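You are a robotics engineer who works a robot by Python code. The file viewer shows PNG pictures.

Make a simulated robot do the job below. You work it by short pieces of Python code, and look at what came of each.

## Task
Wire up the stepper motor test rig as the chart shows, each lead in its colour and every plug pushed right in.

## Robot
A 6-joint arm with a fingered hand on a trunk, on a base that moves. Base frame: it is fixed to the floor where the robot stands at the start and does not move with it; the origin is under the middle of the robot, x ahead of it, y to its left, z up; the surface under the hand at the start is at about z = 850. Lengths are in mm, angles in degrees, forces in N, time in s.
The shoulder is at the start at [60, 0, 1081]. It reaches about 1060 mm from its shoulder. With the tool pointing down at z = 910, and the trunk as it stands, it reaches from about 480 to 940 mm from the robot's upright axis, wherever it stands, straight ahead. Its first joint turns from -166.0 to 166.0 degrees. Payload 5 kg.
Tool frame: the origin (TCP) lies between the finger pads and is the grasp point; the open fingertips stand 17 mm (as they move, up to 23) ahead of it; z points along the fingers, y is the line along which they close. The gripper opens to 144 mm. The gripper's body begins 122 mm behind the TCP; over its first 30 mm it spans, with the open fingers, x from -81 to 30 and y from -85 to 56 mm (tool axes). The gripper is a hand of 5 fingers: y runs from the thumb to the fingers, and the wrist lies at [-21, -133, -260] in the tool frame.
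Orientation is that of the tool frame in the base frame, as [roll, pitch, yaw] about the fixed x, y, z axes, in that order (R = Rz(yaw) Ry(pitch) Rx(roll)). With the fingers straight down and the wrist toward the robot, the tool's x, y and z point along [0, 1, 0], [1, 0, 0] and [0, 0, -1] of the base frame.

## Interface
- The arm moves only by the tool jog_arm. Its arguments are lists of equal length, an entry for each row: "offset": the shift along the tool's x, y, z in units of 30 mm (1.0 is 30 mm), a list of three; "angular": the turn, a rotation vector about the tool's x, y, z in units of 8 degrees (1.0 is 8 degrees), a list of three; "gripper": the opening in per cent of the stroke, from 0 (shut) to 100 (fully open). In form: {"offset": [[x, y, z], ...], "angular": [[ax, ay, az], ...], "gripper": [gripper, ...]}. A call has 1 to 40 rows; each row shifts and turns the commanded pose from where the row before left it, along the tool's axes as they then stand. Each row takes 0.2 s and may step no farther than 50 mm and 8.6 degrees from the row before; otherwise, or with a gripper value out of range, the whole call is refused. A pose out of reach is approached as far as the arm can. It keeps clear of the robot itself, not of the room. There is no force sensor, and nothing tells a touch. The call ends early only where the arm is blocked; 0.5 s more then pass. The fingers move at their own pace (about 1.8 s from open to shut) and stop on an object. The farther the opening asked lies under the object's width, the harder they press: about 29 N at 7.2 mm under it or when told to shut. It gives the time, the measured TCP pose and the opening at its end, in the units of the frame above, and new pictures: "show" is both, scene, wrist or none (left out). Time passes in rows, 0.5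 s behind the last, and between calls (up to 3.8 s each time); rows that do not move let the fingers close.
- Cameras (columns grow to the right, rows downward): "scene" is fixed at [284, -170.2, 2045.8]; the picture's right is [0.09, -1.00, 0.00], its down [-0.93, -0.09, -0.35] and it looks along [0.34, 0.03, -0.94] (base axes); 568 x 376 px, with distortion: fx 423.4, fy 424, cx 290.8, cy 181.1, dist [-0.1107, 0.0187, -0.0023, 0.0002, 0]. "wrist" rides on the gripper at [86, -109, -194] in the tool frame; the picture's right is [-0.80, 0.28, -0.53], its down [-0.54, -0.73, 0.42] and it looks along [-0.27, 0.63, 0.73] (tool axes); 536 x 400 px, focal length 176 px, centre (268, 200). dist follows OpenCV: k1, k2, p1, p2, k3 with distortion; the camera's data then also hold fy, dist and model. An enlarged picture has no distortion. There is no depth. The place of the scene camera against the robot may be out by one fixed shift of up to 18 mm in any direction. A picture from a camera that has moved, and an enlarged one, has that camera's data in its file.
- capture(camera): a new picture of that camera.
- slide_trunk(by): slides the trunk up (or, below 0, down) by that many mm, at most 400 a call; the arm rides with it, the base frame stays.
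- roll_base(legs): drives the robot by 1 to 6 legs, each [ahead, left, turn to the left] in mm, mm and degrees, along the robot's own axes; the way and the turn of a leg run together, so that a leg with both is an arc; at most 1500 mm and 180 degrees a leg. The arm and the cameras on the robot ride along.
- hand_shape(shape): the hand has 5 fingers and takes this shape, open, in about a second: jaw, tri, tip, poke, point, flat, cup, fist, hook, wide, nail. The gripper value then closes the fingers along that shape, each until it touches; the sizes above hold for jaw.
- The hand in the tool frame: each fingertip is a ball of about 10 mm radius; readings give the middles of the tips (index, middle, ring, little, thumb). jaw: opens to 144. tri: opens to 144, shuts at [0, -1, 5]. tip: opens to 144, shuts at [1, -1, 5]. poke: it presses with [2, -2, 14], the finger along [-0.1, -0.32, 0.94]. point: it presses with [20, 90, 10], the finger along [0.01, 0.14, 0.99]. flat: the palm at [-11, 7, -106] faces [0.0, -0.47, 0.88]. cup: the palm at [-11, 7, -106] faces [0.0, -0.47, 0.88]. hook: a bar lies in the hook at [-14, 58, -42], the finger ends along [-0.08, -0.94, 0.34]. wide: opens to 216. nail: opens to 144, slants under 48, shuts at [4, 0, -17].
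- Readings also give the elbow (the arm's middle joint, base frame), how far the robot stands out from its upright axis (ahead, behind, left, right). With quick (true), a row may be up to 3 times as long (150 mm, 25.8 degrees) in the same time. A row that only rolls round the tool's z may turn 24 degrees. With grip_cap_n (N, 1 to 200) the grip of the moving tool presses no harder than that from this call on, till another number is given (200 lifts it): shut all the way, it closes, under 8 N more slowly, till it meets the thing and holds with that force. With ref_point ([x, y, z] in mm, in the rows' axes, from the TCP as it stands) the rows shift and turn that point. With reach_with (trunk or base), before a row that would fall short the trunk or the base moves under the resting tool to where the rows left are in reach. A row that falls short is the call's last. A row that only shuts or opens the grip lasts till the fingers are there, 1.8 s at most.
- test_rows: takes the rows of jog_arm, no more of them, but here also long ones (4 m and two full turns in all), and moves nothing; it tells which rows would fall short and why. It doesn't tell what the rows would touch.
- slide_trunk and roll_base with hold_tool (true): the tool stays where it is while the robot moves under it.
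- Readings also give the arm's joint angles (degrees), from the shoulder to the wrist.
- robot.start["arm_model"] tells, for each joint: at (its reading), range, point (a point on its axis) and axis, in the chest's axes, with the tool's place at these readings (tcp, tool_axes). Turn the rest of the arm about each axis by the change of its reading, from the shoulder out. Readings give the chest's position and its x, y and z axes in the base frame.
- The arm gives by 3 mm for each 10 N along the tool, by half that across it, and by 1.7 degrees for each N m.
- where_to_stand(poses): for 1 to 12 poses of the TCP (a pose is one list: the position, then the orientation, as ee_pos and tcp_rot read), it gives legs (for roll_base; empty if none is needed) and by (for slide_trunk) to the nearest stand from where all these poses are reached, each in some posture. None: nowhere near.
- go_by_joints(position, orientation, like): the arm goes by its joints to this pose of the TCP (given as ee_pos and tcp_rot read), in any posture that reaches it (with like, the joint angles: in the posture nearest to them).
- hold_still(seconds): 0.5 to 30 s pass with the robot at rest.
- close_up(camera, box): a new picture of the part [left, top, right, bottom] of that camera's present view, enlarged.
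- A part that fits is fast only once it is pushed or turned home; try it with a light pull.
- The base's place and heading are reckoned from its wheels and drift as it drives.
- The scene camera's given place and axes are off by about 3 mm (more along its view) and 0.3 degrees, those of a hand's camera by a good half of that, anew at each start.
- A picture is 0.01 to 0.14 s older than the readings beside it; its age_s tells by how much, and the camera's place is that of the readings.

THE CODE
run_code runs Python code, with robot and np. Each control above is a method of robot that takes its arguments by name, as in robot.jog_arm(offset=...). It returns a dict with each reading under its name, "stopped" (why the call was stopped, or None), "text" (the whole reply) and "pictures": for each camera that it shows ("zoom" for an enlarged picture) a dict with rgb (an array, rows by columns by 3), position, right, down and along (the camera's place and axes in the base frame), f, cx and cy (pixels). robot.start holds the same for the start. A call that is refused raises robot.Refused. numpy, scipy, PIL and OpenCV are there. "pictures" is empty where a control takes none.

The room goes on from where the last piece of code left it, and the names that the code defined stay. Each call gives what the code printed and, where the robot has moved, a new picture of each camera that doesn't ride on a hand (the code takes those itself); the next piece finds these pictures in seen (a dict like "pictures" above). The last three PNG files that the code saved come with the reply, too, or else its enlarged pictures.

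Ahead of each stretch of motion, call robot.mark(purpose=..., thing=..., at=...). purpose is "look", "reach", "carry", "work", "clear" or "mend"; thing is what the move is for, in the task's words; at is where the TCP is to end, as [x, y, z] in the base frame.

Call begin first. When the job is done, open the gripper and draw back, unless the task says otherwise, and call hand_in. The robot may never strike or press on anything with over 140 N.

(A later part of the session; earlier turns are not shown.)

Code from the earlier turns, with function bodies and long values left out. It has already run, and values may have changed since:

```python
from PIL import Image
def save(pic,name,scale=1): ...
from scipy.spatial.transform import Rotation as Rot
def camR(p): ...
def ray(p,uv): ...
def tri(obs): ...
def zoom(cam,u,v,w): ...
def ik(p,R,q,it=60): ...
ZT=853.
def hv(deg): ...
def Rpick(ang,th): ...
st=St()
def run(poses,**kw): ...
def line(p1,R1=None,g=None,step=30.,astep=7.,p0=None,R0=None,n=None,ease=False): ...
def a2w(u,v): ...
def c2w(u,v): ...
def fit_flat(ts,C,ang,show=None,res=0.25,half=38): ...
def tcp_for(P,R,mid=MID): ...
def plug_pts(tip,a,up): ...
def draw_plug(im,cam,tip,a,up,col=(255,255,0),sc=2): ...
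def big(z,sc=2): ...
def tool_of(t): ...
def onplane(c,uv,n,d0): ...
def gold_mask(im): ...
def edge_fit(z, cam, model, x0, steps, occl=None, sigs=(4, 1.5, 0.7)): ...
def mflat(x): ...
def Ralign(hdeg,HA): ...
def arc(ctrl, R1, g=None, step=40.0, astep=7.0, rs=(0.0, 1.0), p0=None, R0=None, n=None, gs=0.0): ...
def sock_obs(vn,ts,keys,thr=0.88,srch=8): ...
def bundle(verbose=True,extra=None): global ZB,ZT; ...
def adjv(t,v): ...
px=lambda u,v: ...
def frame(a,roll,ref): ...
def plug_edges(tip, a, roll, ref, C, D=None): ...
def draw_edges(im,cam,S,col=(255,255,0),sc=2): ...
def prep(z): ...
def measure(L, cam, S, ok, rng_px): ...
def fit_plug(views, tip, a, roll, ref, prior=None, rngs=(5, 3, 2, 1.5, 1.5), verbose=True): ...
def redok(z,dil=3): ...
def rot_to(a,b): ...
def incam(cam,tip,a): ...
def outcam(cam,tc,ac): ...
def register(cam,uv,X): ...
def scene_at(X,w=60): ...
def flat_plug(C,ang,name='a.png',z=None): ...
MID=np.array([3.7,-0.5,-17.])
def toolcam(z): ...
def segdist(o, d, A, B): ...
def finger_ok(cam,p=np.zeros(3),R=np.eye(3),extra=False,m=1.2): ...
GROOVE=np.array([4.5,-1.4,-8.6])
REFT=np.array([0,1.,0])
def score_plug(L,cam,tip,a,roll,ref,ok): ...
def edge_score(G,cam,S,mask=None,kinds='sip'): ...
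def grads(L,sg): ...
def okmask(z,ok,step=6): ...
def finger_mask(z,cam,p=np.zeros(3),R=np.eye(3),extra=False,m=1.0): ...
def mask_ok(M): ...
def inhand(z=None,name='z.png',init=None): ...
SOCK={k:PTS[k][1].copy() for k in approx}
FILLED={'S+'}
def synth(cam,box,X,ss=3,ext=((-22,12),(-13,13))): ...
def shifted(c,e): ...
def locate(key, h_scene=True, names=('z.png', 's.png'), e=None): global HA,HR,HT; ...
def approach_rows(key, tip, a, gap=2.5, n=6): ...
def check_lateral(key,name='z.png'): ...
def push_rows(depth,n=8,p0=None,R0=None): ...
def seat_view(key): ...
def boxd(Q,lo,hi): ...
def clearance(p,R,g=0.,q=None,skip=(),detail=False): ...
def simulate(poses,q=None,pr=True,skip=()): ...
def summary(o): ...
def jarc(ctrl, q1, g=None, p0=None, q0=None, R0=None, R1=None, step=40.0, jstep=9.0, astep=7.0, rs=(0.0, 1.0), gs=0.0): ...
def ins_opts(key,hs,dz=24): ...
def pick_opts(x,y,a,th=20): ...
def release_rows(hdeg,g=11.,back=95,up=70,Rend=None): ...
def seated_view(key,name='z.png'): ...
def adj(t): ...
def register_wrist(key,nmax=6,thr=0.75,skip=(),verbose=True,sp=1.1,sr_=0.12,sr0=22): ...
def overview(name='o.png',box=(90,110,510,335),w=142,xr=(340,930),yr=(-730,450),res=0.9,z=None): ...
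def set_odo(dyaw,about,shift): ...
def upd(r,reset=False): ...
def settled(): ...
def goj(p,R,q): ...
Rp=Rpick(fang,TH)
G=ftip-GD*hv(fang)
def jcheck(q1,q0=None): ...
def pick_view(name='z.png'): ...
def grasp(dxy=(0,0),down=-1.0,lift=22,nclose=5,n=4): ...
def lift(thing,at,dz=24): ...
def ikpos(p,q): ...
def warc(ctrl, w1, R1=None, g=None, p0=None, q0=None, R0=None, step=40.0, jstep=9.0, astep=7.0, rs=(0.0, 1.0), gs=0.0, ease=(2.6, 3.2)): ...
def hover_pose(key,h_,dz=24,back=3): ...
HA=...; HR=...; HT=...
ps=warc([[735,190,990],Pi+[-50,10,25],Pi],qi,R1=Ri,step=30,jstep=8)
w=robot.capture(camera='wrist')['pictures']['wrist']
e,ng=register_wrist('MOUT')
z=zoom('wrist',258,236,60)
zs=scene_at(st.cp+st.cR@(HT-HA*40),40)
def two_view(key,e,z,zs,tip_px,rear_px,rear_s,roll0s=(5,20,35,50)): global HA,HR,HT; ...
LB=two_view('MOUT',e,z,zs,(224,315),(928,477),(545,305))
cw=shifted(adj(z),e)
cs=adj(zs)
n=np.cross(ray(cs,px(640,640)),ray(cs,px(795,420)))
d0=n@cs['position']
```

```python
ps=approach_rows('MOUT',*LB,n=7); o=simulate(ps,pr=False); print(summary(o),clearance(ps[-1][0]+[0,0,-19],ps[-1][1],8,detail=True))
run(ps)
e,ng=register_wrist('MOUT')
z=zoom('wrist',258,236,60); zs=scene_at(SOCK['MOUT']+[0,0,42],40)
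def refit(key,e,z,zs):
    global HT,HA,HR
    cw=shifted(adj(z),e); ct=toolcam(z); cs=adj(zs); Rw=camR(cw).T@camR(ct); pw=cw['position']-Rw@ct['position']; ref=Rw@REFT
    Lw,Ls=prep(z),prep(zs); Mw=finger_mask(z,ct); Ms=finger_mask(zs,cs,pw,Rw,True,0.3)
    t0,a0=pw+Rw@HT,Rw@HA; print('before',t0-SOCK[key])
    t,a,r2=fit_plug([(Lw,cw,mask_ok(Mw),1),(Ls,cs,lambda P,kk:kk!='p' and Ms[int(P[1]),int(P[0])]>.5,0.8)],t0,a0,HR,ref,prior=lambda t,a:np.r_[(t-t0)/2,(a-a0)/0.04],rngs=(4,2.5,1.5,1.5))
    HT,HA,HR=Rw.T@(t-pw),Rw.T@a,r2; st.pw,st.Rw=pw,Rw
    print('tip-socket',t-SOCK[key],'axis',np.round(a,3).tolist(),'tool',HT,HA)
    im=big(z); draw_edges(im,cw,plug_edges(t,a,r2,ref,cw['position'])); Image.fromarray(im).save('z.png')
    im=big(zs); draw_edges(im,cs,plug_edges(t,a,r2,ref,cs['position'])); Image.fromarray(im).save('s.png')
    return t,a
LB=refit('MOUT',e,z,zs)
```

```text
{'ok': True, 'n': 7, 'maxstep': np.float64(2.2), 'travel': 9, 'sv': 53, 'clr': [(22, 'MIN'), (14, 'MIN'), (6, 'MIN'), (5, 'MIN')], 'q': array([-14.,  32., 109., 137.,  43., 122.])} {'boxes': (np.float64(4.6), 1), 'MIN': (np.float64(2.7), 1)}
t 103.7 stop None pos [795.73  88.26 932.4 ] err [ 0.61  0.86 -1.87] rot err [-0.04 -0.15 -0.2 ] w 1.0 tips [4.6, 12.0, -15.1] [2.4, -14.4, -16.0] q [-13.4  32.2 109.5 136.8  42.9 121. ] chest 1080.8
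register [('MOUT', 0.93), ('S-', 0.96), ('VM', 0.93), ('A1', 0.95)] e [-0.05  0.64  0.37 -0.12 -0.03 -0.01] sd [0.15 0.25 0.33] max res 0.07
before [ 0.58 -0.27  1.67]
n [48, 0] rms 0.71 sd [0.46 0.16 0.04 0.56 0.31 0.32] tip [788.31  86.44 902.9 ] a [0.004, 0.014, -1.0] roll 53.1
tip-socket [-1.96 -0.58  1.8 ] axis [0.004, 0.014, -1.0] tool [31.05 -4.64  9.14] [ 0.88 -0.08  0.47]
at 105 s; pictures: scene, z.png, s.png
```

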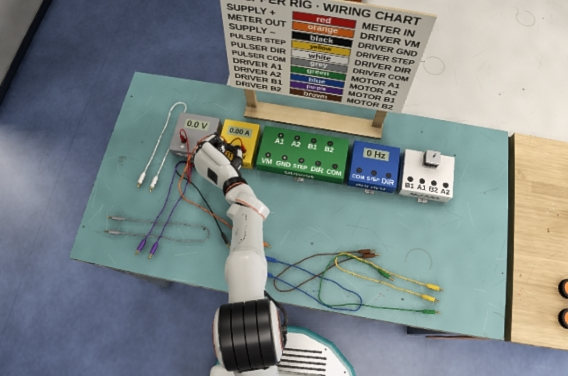

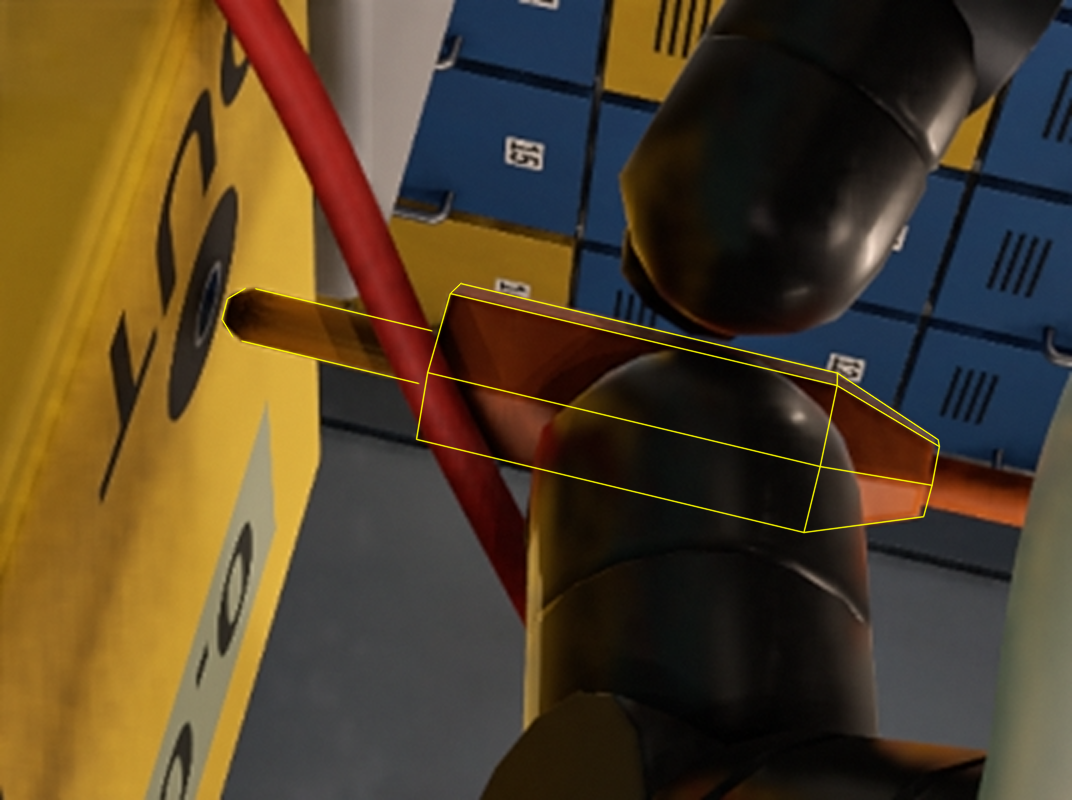

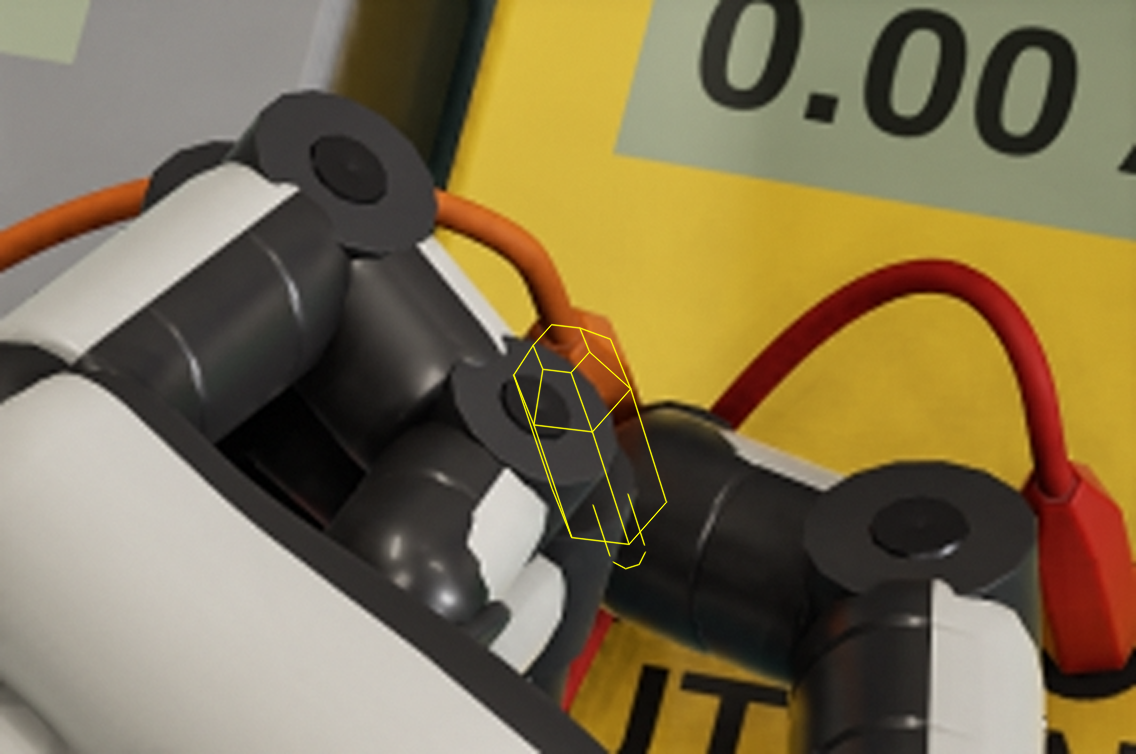

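```python
HT,HA=np.array([30.07,-3.97,11.41]),np.array([0.878,-0.098,0.468]); st.lean=np.zeros(3)
robot.mark(purpose='work',thing='orange plug into METER OUT',at=(st.cp+[0,0,-19]).tolist())
run(line(st.cp+[-0.4,0.2,-13],n=6)); seat_view('MOUT')
```

```text
t 106.4 stop None pos [795.64  87.16 921.1 ] err [ 0.92 -0.44 -0.17] rot err [-0.04 -0.15 -0.2 ] w 1.7 tips [4.6, 12.0, -15.1] [2.4, -14.4, -16.0] q [-13.4  33.7 109.3 137.4  44.2 119.5] chest 1080.8
at 106 s; pictures: scene, s.png, z.png
```

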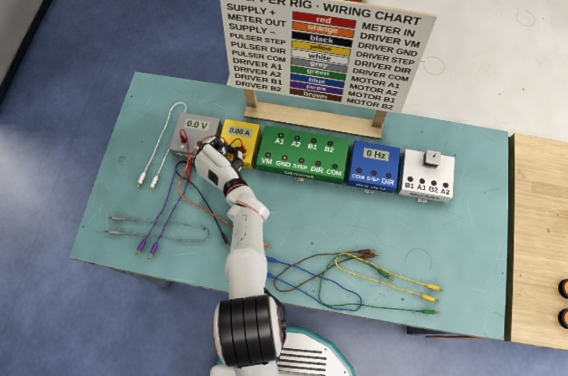

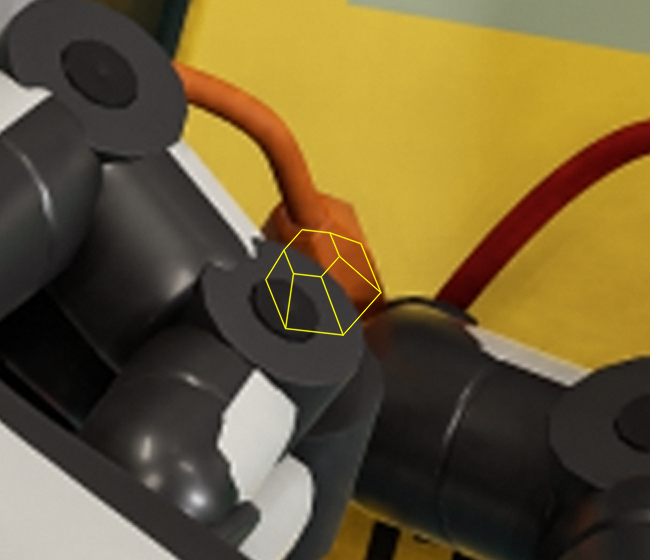

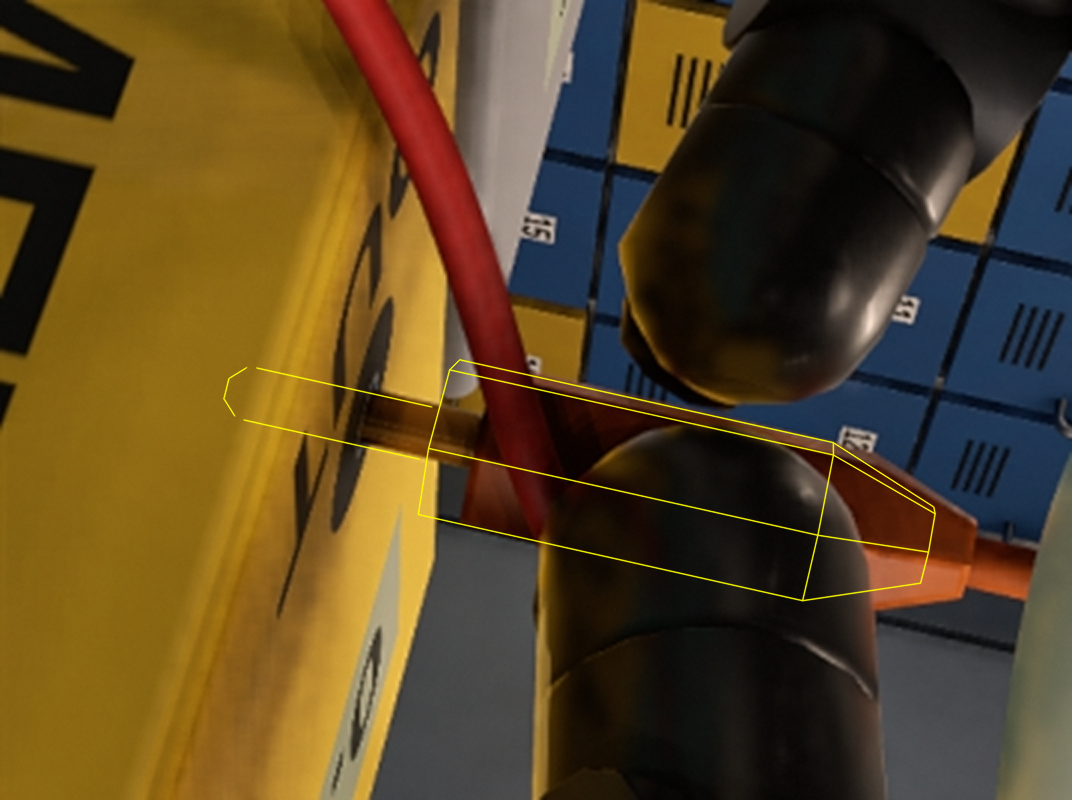

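```python
robot.mark(purpose='mend',thing='orange plug in METER OUT',at=(st.cp+[6,0,5]).tolist())
Xs=SOCK['MOUT']; off=st.pw-(st.cp+[0.4,-0.2,13]); print('true-commanded',off)
t=np.radians(20); Rn=Ralign(-14,np.array([np.cos(t),0,np.sin(t)]))
pn=Xs+[0,0,-8+33]-Rn@np.array([4.5,-1.4,-9.6])-off*[1,1,0.5]
ps=[(st.cp,st.cR,8.)]*2+line(pn,Rn,g=8.,n=4,ease=True)+[(pn,Rn,0.)]*3
print(summary(simulate(ps,pr=False)),clearance(pn,Rn,8,detail=True),pn-st.cp)
run(ps,grip_cap_n=22)
HT,HA=GROOVE+33*np.array([np.cos(t),0,np.sin(t)]),np.array([np.cos(t),0,np.sin(t)])
seat_view('MOUT')
```

```text
true-commanded [-0.29 -0.39  0.66]
{'ok': True, 'n': 9, 'maxstep': np.float64(8.2), 'travel': 24, 'sv': 56, 'clr': [(3, 'MIN'), (3, 'MIN'), (2, 'MIN'), (5, 'MIN'), (5, 'MIN')], 'q': array([-18.,  35., 110., 158.,  46.,  96.])} {'boxes': (np.float64(16.5), 6), 'MIN': (np.float64(2.3), 1)} [ 6.43 -1.38  5.44]
t 109.6 stop None pos [803.14  86.88 928.2 ] err [1.99 0.67 1.49] rot err [ 0.19 -0.36  0.03] w 1.4 tips [8.3, 11.2, -14.3] [0.9, -13.5, -17.7] q [-18.1  34.8 110.  158.2  46.1  96.2] chest 1080.8
at 110 s; pictures: scene, s.png, z.png
```

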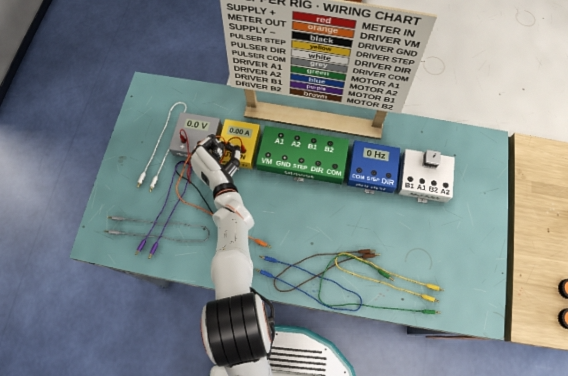

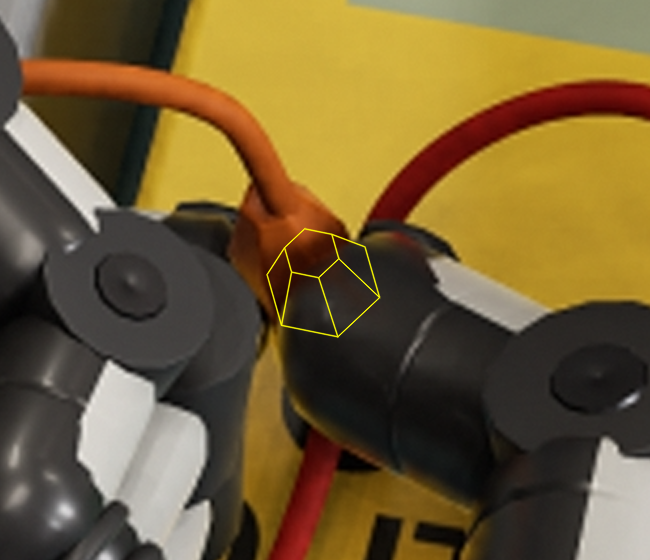

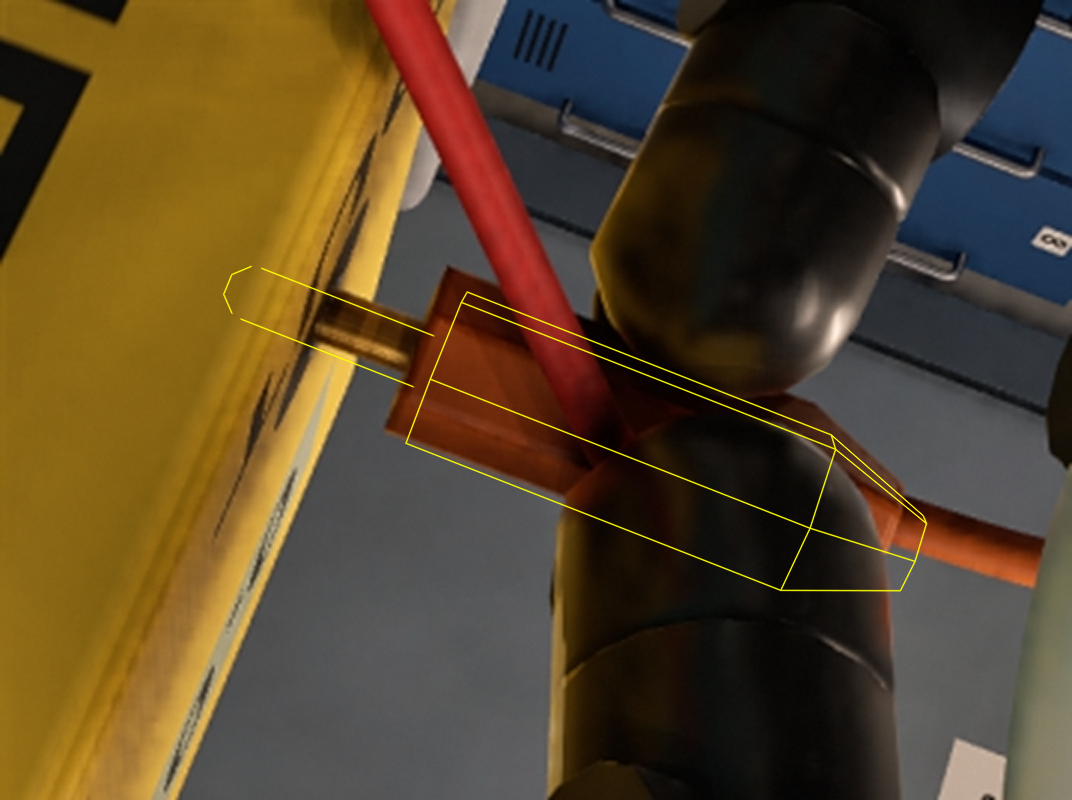

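```python
robot.mark(purpose='work',thing='orange plug into METER OUT',at=(st.cp+[-1.5,-2,-8]).tolist())
p0=st.cp.copy()
run([(p0+np.array([-1.5,-2,0])*min(1,2*t)+[0,0,-11.5*t],st.cR,0.) for t in (.2,.4,.6,.8,1,1)],grip_cap_n=25)
seat_view('MOUT')
```

```text
t 111.5 stop None pos [800.84  85.27 920.6 ] err [1.19 1.06 5.39] rot err [ 0.48 -0.33 -0.02] w 0.0 tips [6.1, 11.6, -15.2] [-0.4, -13.0, -18.1] q [-17.8  35.7 110.2 157.6  47.7  95.9] chest 1080.7
at 112 s; pictures: scene, s.png, z.png
```

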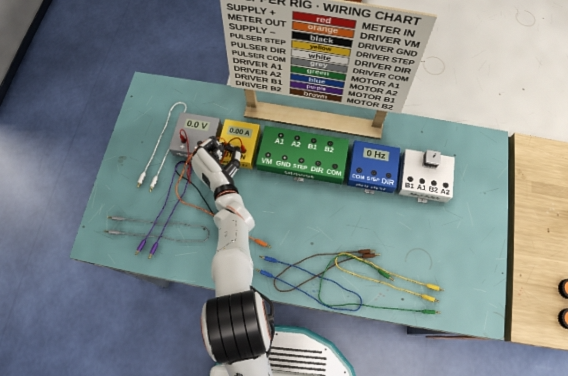

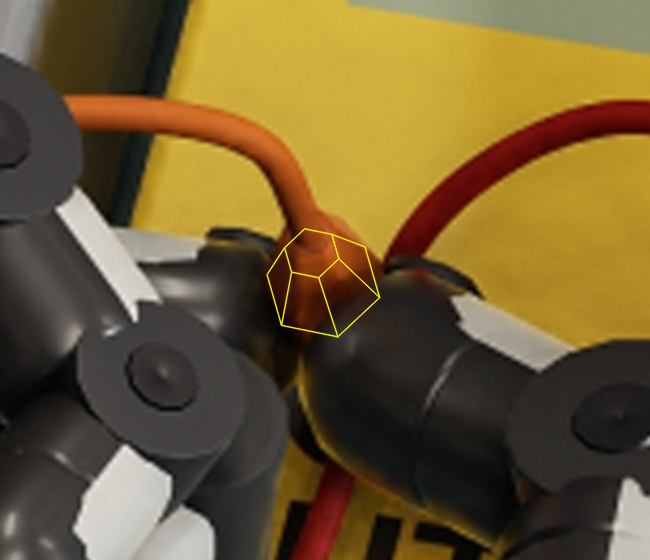

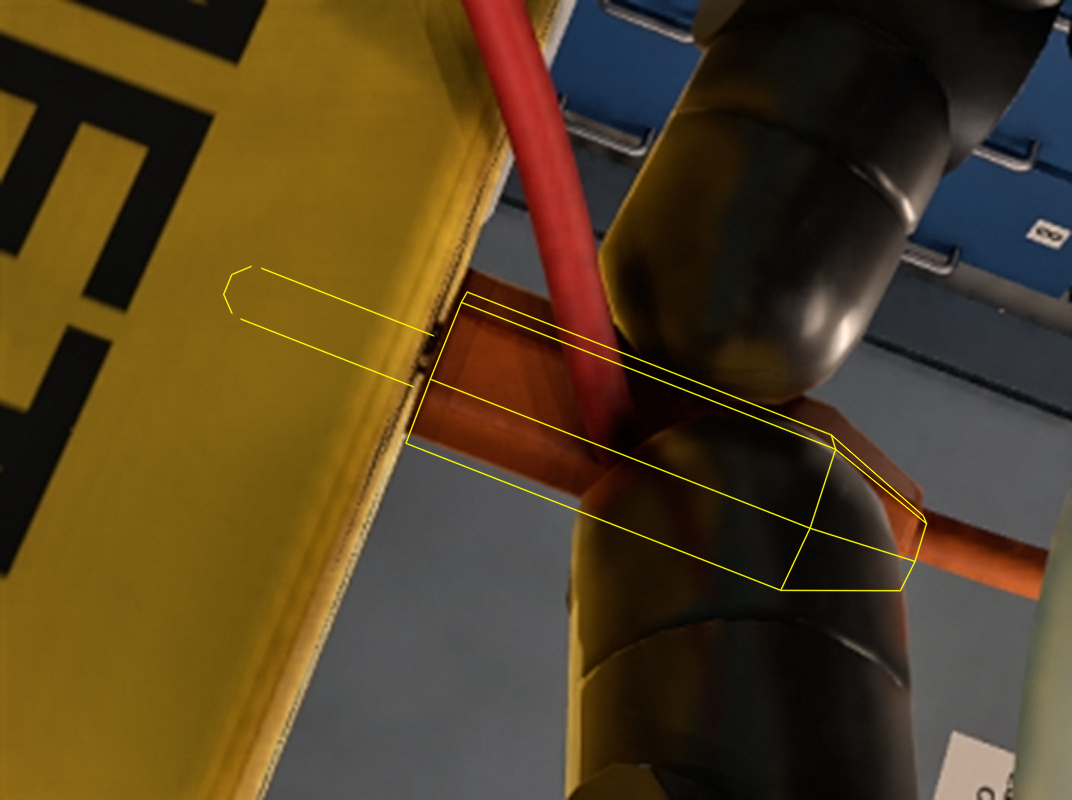

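```python
h=hv(-14)
run(line(st.cp-h*1.3+[0,0,-0.5],n=2)); save(zoom('wrist',250,232,40),'z1.png',2)
run(line(st.cp+[0,0,9]+h*0.3,n=4),grip_cap_n=4); seat_view('MOUT'); save(zoom('wrist',250,232,40),'z.png',2)
```

```text
t 112.1 stop None pos [799.64  85.67 917.8 ] err [1.25 1.14 3.09] rot err [ 0.48 -0.33 -0.02] w 0.0 tips [6.1, 11.6, -15.2] [0.2, -13.0, -17.8] q [-17.9  35.8 110.3 157.8  47.9  95.6] chest 1080.8
t 113.4 stop None pos [798.14  84.17 922.1 ] err [-0.53 -0.29 -1.61] rot err [-0.14  0.14 -0.09] w 0.0 tips [4.5, 11.2, -13.5] [2.9, -12.6, -16.7] q [-17.9  34.8 110.8 157.9  46.7  95.9] chest 1080.7
at 114 s; pictures: scene, z1.png, s.png, z.png
```

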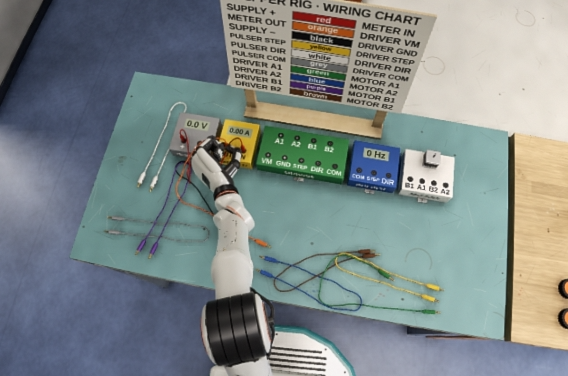

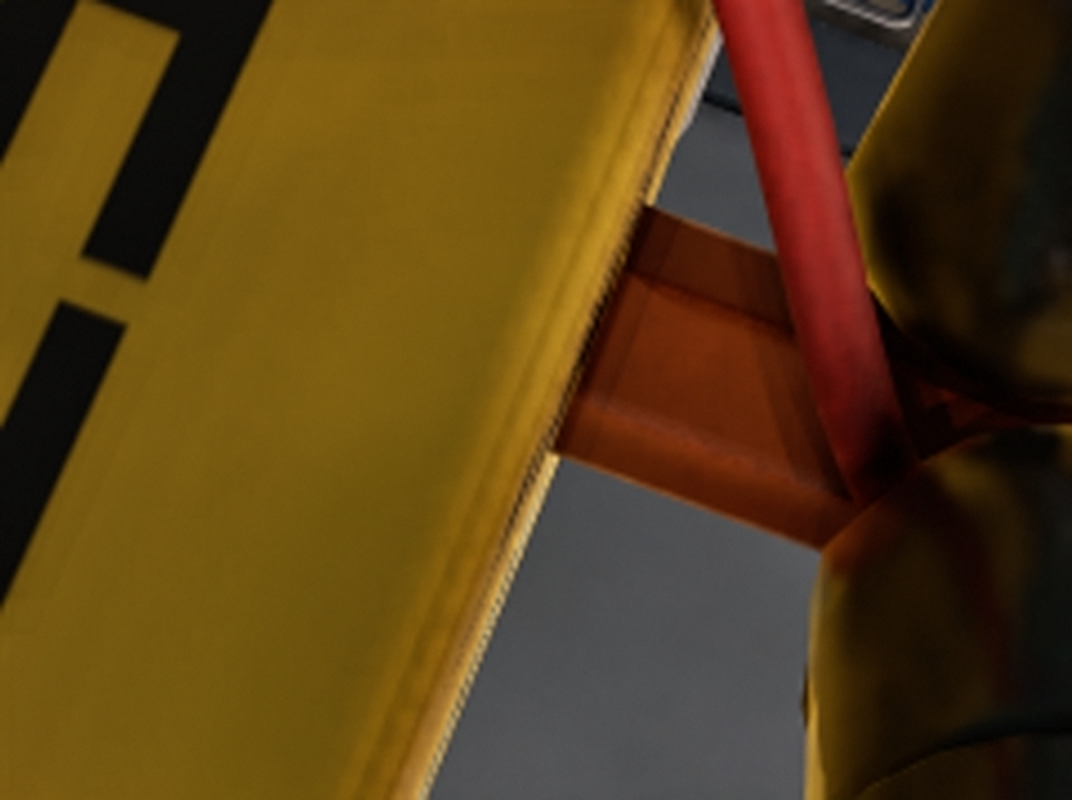

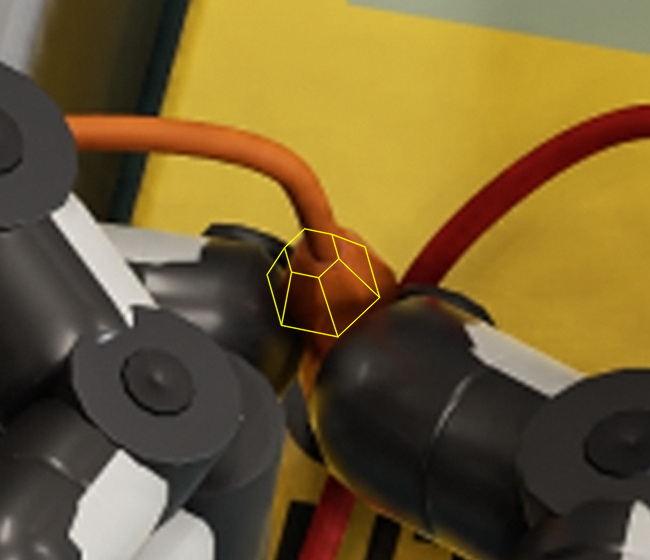

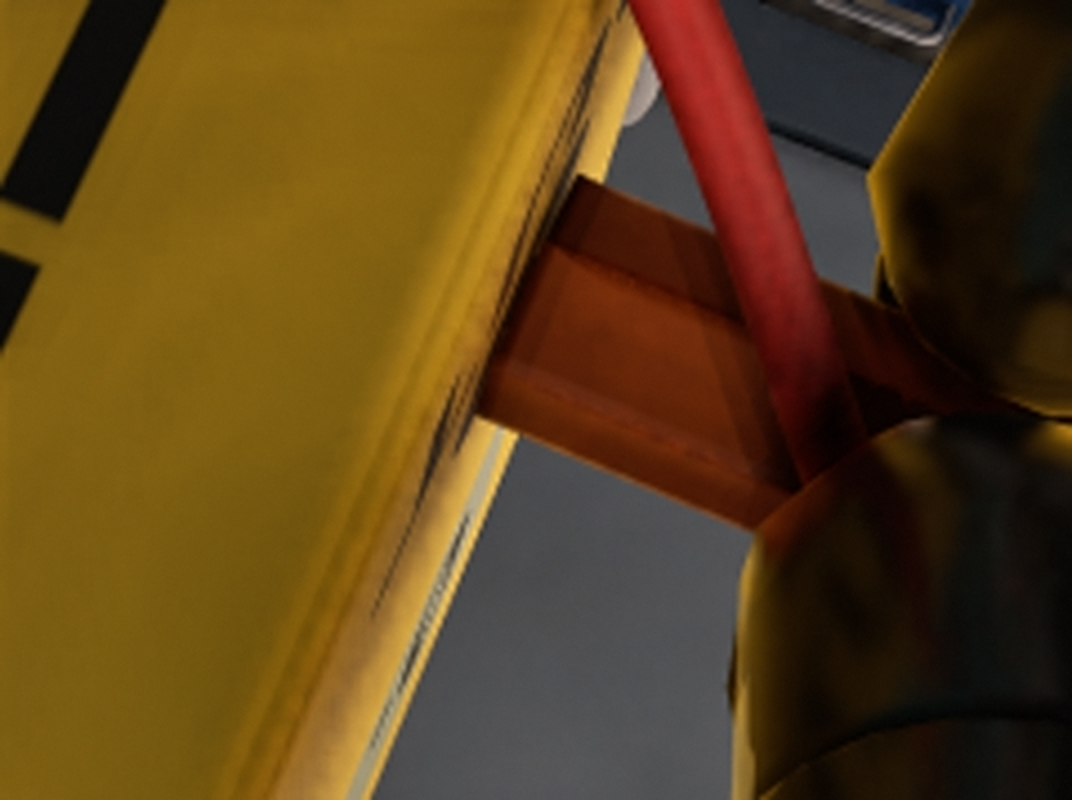

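```python
FILLED.add('MOUT')
ps=release_rows(-14,g=9.,back=110,up=90); o=simulate(ps,pr=False,skip=('MOUT',)); print(summary(o),max(x[0][3] for x in o))
robot.mark(purpose='clear',thing='orange plug in METER OUT',at=ps[-1][0].tolist())
if all(x[1] for x in o):
    run(ps); z=seated_view('MOUT')
save(scene_at([480,-380,855],75),'a.png',2)
```

```text
{'ok': False, 'n': 10, 'maxstep': np.float64(8.2), 'travel': 38, 'sv': 23, 'clr': [(3, 'MIN'), (11, 'MIN'), (42, 'boxes'), (86, 'boxes'), (122, 'boxes')], 'q': array([-23.,  11., 121., 157.,  17., 124.])} 162.74645491217547
at 114 s; pictures: a.png
```

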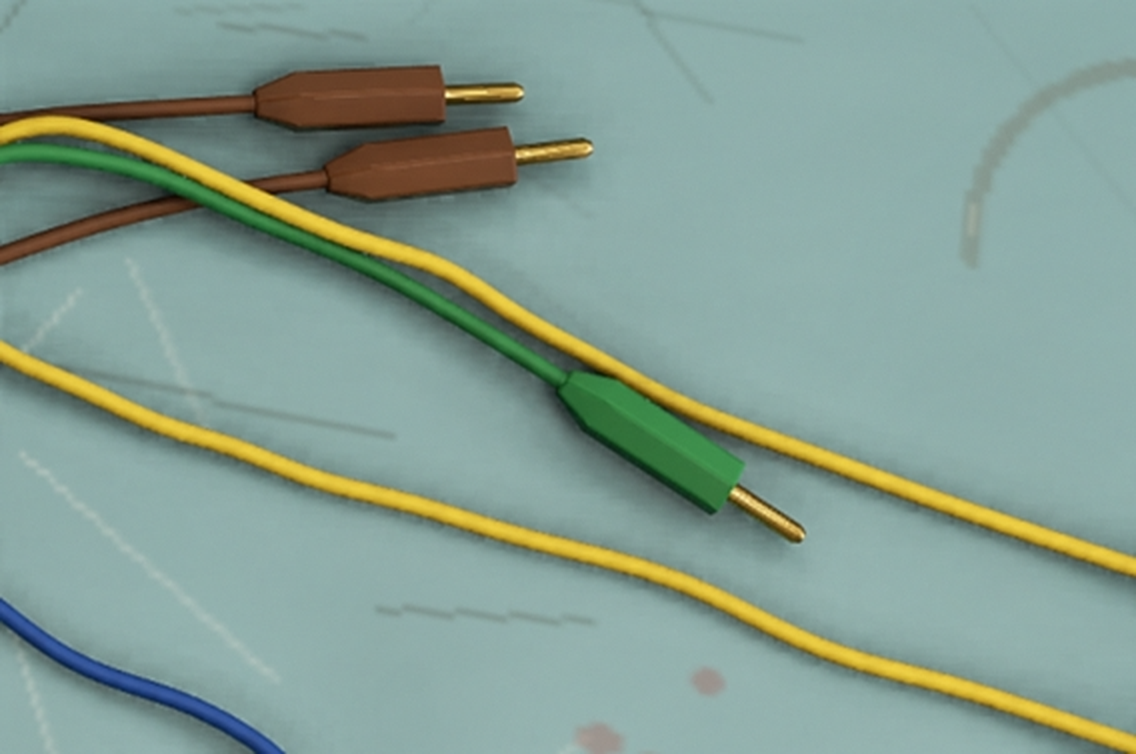

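```python
ftip,fang,froll=flat_plug((446,-533),-101)
ntip,nang,_=flat_plug((412,-521),-103,name='b.png')
def set_pick(th=18.,gd=34.):
    global Rp,G
    Rp=Rpick(fang,th); G=ftip-gd*hv(fang); G[2]=ZT+11
set_pick()
print('neighbour at tool y',Rp[:,1]@(ntip-34*hv(nang)-G))
def back_off(hdeg,g=9.):
    h=hv(hdeg); p0=st.cp+[0,0,-2.]
    return [(p0,st.cR,g),(p0,st.cR,g)]+[(p0-h*a+[0,0,b],st.cR,g) for a,b in ((6,1),(18,5),(34,14))]
def to_pick(pre,q_guess,hdeg,up=18,g=11.,high=90,**kw):
    Ph=tcp_for(G+[0,0,up],Rp,MID); q1,ok=ik(Ph-st.ch,Rp,q_guess); p0,R0,_=pre[-1]; h=hv(hdeg)
    ps=pre+warc([p0-h*70+[0,0,high*0.8],Ph+[0,0,high+40],Ph],q1,R1=Rp,g=g,p0=p0,R0=R0,rs=(0.0,0.9),ease=(1.5,3.2),**kw)
    return ps
ps=to_pick(back_off(-14),[30,38,95,-58,96,153],-14)
o=simulate(ps,skip=('MOUT',))
```

```text
tip [ 436.73 -567.45  856.46] ang -102.7 roll 6.2
tip [ 405.23 -554.16  856.46] ang -103.9 roll 11.4
neighbour at tool y 32.92448440357562
[799.  84. 922.] [-18.  35. 111. 158.  47.  96.] True 0.3 63 3 ('MIN', 1)
[799.  84. 922.] [-18.  35. 111. 158.  47.  96.] True 0.0 63 3 ('MIN', 1)
[793.  86. 923.] [-19.  34. 112. 159.  47.  95.] True 1.0 63 9 ('MIN', 1)
[781.  89. 927.] [-19.  33. 114. 160.  48.  94.] True 2.0 63 17 ('boxes', 6)
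[766.  93. 936.] [-20.  30. 116. 161.  48.  93.] True 2.7 63 26 ('boxes', 6)
[747.  86. 951.] [-19.  27. 121. 157.  49.  95.] True 4.5 62 44 ('boxes', 6)
[723.  59. 962.] [-16.  22. 126. 148.  51.  96.] True 8.3 62 65 ('boxes', 6)
[705.  32. 969.] [-12.  18. 130. 140.  53.  98.] True 8.6 62 80 ('boxes', 6)
[690.   8. 972.] [ -7.  16. 133. 131.  56. 100.] True 8.6 62 84 ('bench', 24)
[677. -16. 975.] [ -2.  14. 136. 123.  58. 102.] True 8.6 63 87 ('bench', 24)
[665. -38. 976.] [  2.  13. 137. 114.  60. 104.] True 8.6 64 91 ('bench', 24)
[654. -60. 978.] [  7.  12. 138. 106.  62. 106.] True 8.6 66 94 ('bench', 24)
[643. -80. 978.] [ 12.  11. 138.  97.  65. 108.] True 8.6 69 98 ('bench', 24)
[ 633. -101.  979.] [ 16.  10. 137.  88.  67. 110.] True 8.6 72 104 ('bench', 24)
[ 623. -120.  979.] [ 20.  10. 136.  80.  69. 112.] True 8.6 76 110 ('bench', 24)
[ 614. -140.  978.] [ 24.  10. 134.  71.  71. 114.] True 8.6 80 113 ('bench', 7)
[ 605. -159.  978.] [ 27.  10. 131.  63.  74. 116.] True 8.6 85 112 ('bench', 7)
[ 596. -179.  977.] [ 30.  11. 128.  54.  76. 118.] True 8.6 88 111 ('bench', 7)
[ 587. -198.  976.] [ 32.  11. 125.  45.  78. 120.] True 8.6 89 109 ('bench', 7)
[ 578. -218.  975.] [ 33.  12. 121.  37.  80. 122.] True 8.6 89 108 ('bench', 7)
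[ 569. -237.  973.] [ 34.  13. 118.  28.  83. 124.] True 8.6 89 107 ('bench', 7)
[ 560. -257.  972.] [ 34.  13. 114.  20.  85. 125.] True 8.4 88 106 ('bench', 7)
[ 552. -276.  970.] [ 34.  14. 110.  12.  87. 127.] True 8.1 87 105 ('bench', 7)
[ 544. -295.  967.] [ 33.  15. 107.   4.  89. 129.] True 7.8 85 104 ('bench', 7)
[ 536. -313.  965.] [ 32.  16. 104.  -4.  91. 131.] True 7.5 83 104 ('bench', 7)
[ 528. -332.  962.] [ 31.  17. 102. -11.  93. 132.] True 7.4 82 103 ('bench', 7)
[ 519. -352.  959.] [ 29.  19.  99. -18.  95. 134.] True 7.2 80 103 ('bench', 7)
[ 511. -371.  955.] [ 28.  20.  97. -25.  97. 136.] True 7.1 79 102 ('bench', 7)
[ 502. -392.  951.] [ 27.  22.  96. -32.  99. 137.] True 7.0 77 99 ('bench', 6)
[ 493. -414.  945.] [ 26.  24.  94. -39. 100. 139.] True 6.9 76 95 ('bench', 6)
[ 483. -438.  938.] [ 26.  27.  93. -46. 102. 140.] True 6.8 75 90 ('bench', 6)
[ 472. -464.  929.] [ 26.  30.  91. -53. 104. 142.] True 6.7 74 82 ('bench', 6)
[ 460. -495.  915.] [ 26.  34.  89. -59. 105. 143.] True 5.8 72 69 ('bench', 6)
[ 449. -522.  894.] [ 30.  38.  86. -59. 105. 143.] True 3.9 70 49 ('bench', 6)
[ 444. -534.  875.] [ 31.  41.  84. -59. 105. 143.] True 3.2 69 29 ('bench', 6)
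[ 443. -536.  863.] [ 31.  43.  83. -59. 105. 143.] True 1.7 68 18 ('bench', 6)
at 114 s; pictures: a.png, b.png
```

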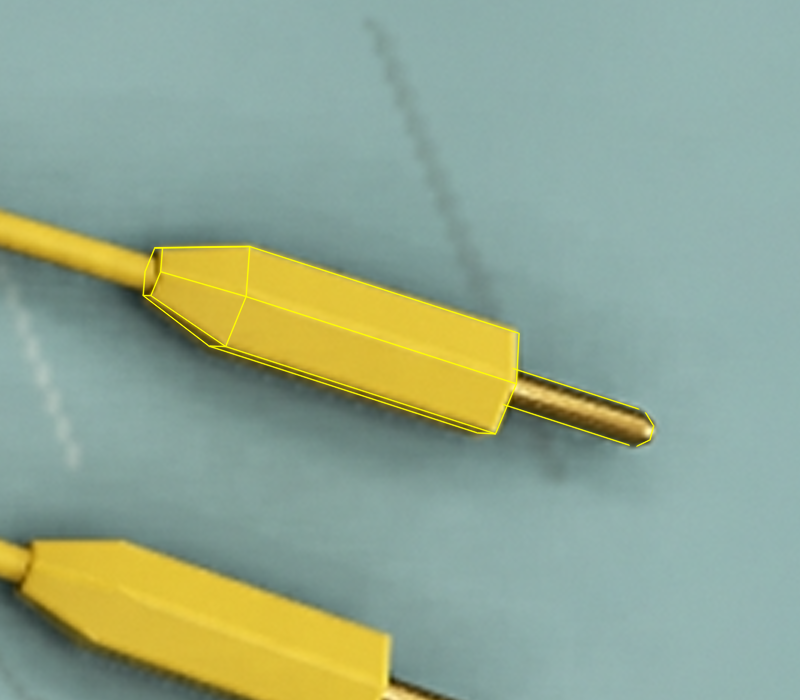

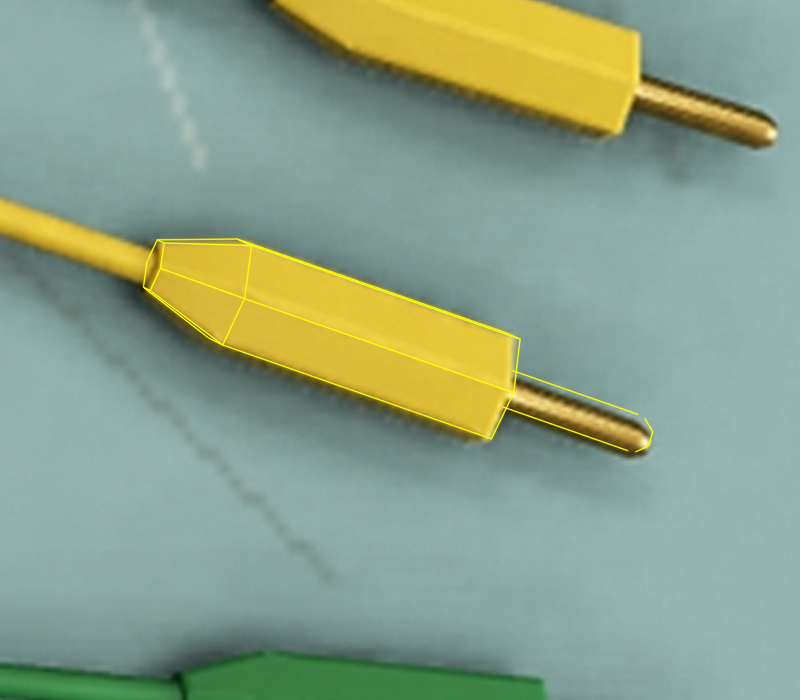

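```python
def clear_move(hdeg,thing,g=9.,key=None,look=True):
    h=hv(hdeg); p0=st.cp+[0,0,-2.]
    ps=[(p0,st.cR,g),(p0,st.cR,g)]+[(p0-h*a+[0,0,b],st.cR,g) for a,b in ((6,1),(19,5),(37,16),(52,29),(60,38))]
    o=simulate(ps,pr=False,skip=(key,)); 
    if not all(x[1] for x in o): print(summary(o),[np.round(x[0]) for x in o]); return
    robot.mark(purpose='clear',thing=thing,at=ps[-1][0].tolist()); run(ps)
    if look:
        seated_view(key); save(robot.capture(camera='wrist')['pictures']['wrist'],'w.png',2); save(scene_at(SOCK[key]+[-40,0,20],110),'s.png',2)
h=hv(-8); p0=st.cp+[0,0,-2.]
ps=[(p0,st.cR,9.),(p0,st.cR,9.)]+[(p0-hv(-14)*a+[0,-c,b],Rot.from_rotvec([0,0,np.radians(d)]).as_matrix()@st.cR,9.) for a,b,c,d in ((6,1,0,0),(19,5,0,0),(37,16,3,1),(52,29,8,2),(60,38,12,3))]
o=simulate(ps,pr=False,skip=('MOUT',)); print(summary(o))
robot.mark(purpose='clear',thing='orange plug in METER OUT',at=ps[-1][0].tolist()); run(ps)
seated_view('MOUT'); save(robot.capture(camera='wrist')['pictures']['wrist'],'w.png',2); save(scene_at(SOCK['MOUT']+[-40,0,20],110),'s.png',2)
```

```text
{'ok': True, 'n': 7, 'maxstep': np.float64(3.3), 'travel': 12, 'sv': 60, 'clr': [(3, 'MIN'), (9, 'MIN'), (28, 'boxes'), (56, 'boxes')], 'q': array([-19.,  24., 122., 155.,  47.,  97.])}
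t 115.7 stop None pos [738.73  87.28 959.4 ] err [-1.72  0.31 -0.31] rot err [ 0.05 -0.11 -0.23] w 14.0 tips [4.4, 16.7, -16.2] [3.6, -18.6, -18.6] q [-18.9  24.4 121.9 155.2  47.8  96.8] chest 1080.8
at 116 s; pictures: scene, z.png, w.png, s.png
```

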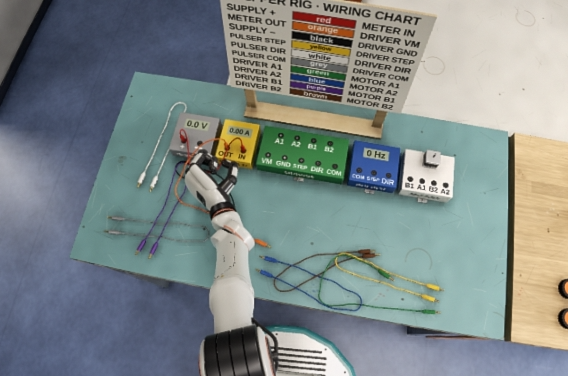

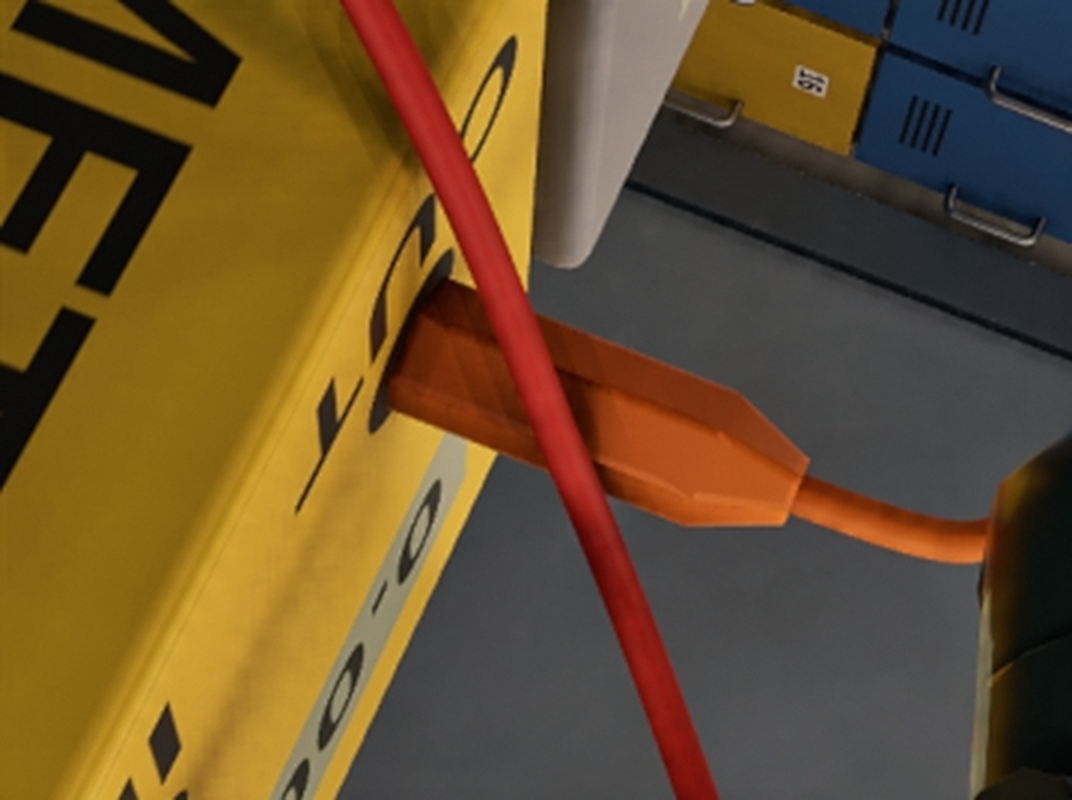

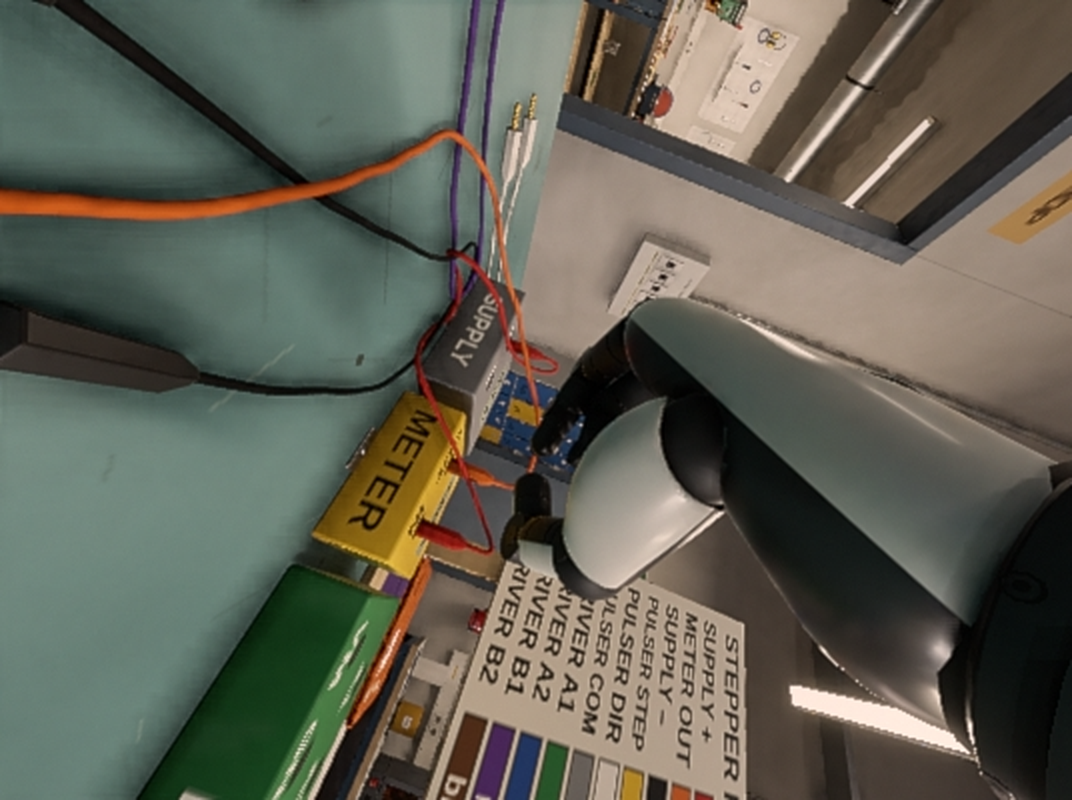

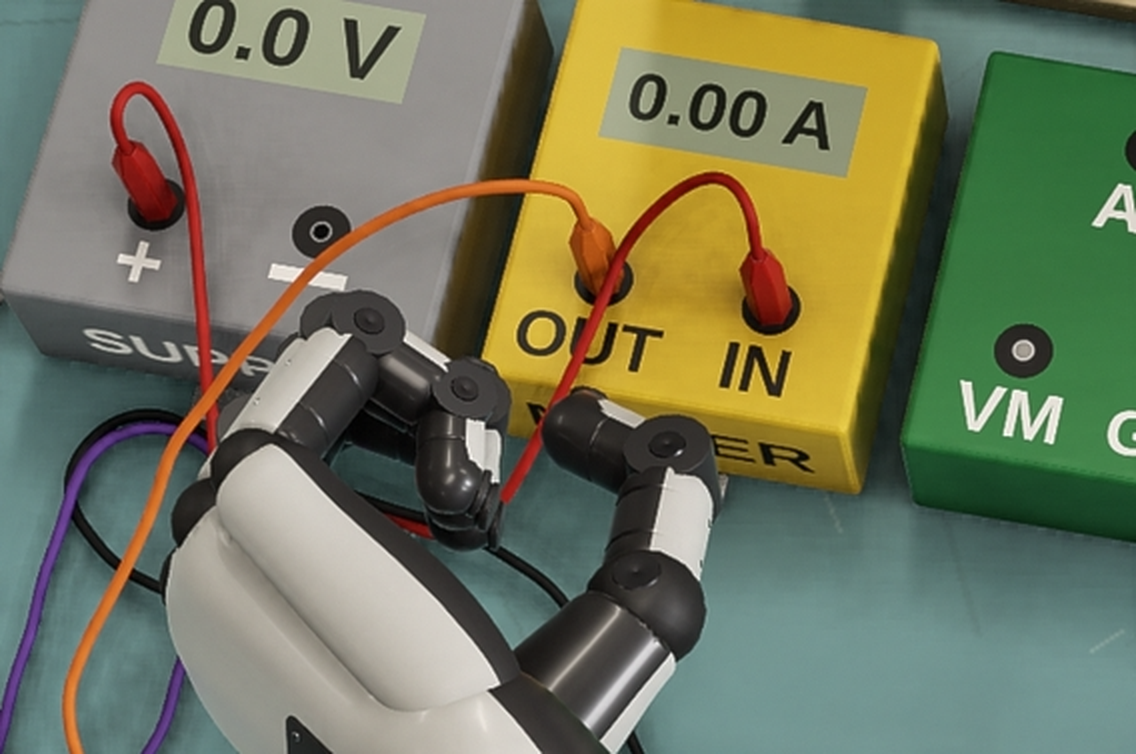

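```python
def reach(q_guess,thing,up=18,g=11.,high=70,via=None,go=True,**kw):
    Ph=tcp_for(G+[0,0,up],Rp,MID); q1,ok=ik(Ph-st.ch,Rp,q_guess)
    d=Ph-st.cp; d[2]=0; d/=np.linalg.norm(d)
    ps=warc([st.cp+[-35,0,25]+d*25 if via is None else via,Ph+[0,0,high+40],Ph],q1,R1=Rp,g=g,rs=(0.0,0.9),**kw)
    o=simulate(ps,pr=False); print(summary(o))
    if go and ok and all(x[1] for x in o) and min(x[4][0] for x in o)>8 and min(x[3] for x in o)>12:
        robot.mark(purpose='reach',thing=thing,at=tcp_for(G,Rp,MID).tolist()); run(ps); return pick_view()
    print('NOT RUN')
z=reach([30,38,95,-58,96,153],'yellow lead, first plug')
```

```text
{'ok': True, 'n': 31, 'maxstep': np.float64(8.5), 'travel': 222, 'sv': 60, 'clr': [(63, 'MOUT'), (85, 'boxes'), (90, 'bench'), (94, 'bench'), (102, 'bench'), (103, 'bench'), (100, 'bench'), (97, 'bench'), (94, 'bench'), (93, 'bench'), (92, 'bench'), (91, 'bench'), (85, 'bench'), (75, 'bench'), (47, 'bench'), (18, 'bench')], 'q': array([ 31.,  43.,  83., -59., 105., 143.])}
t 122.4 stop None pos [ 440.59 -535.26  863.1 ] err [-2.73  0.6   0.26] rot err [-0.2   0.04 -0.05] w 15.3 tips [4.4, 17.7, -16.1] [2.6, -19.0, -18.1] q [ 31.5  42.5  83.6 -58.6 105.4 143.4] chest 1079.8
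at 122 s; pictures: scene, z.png
```

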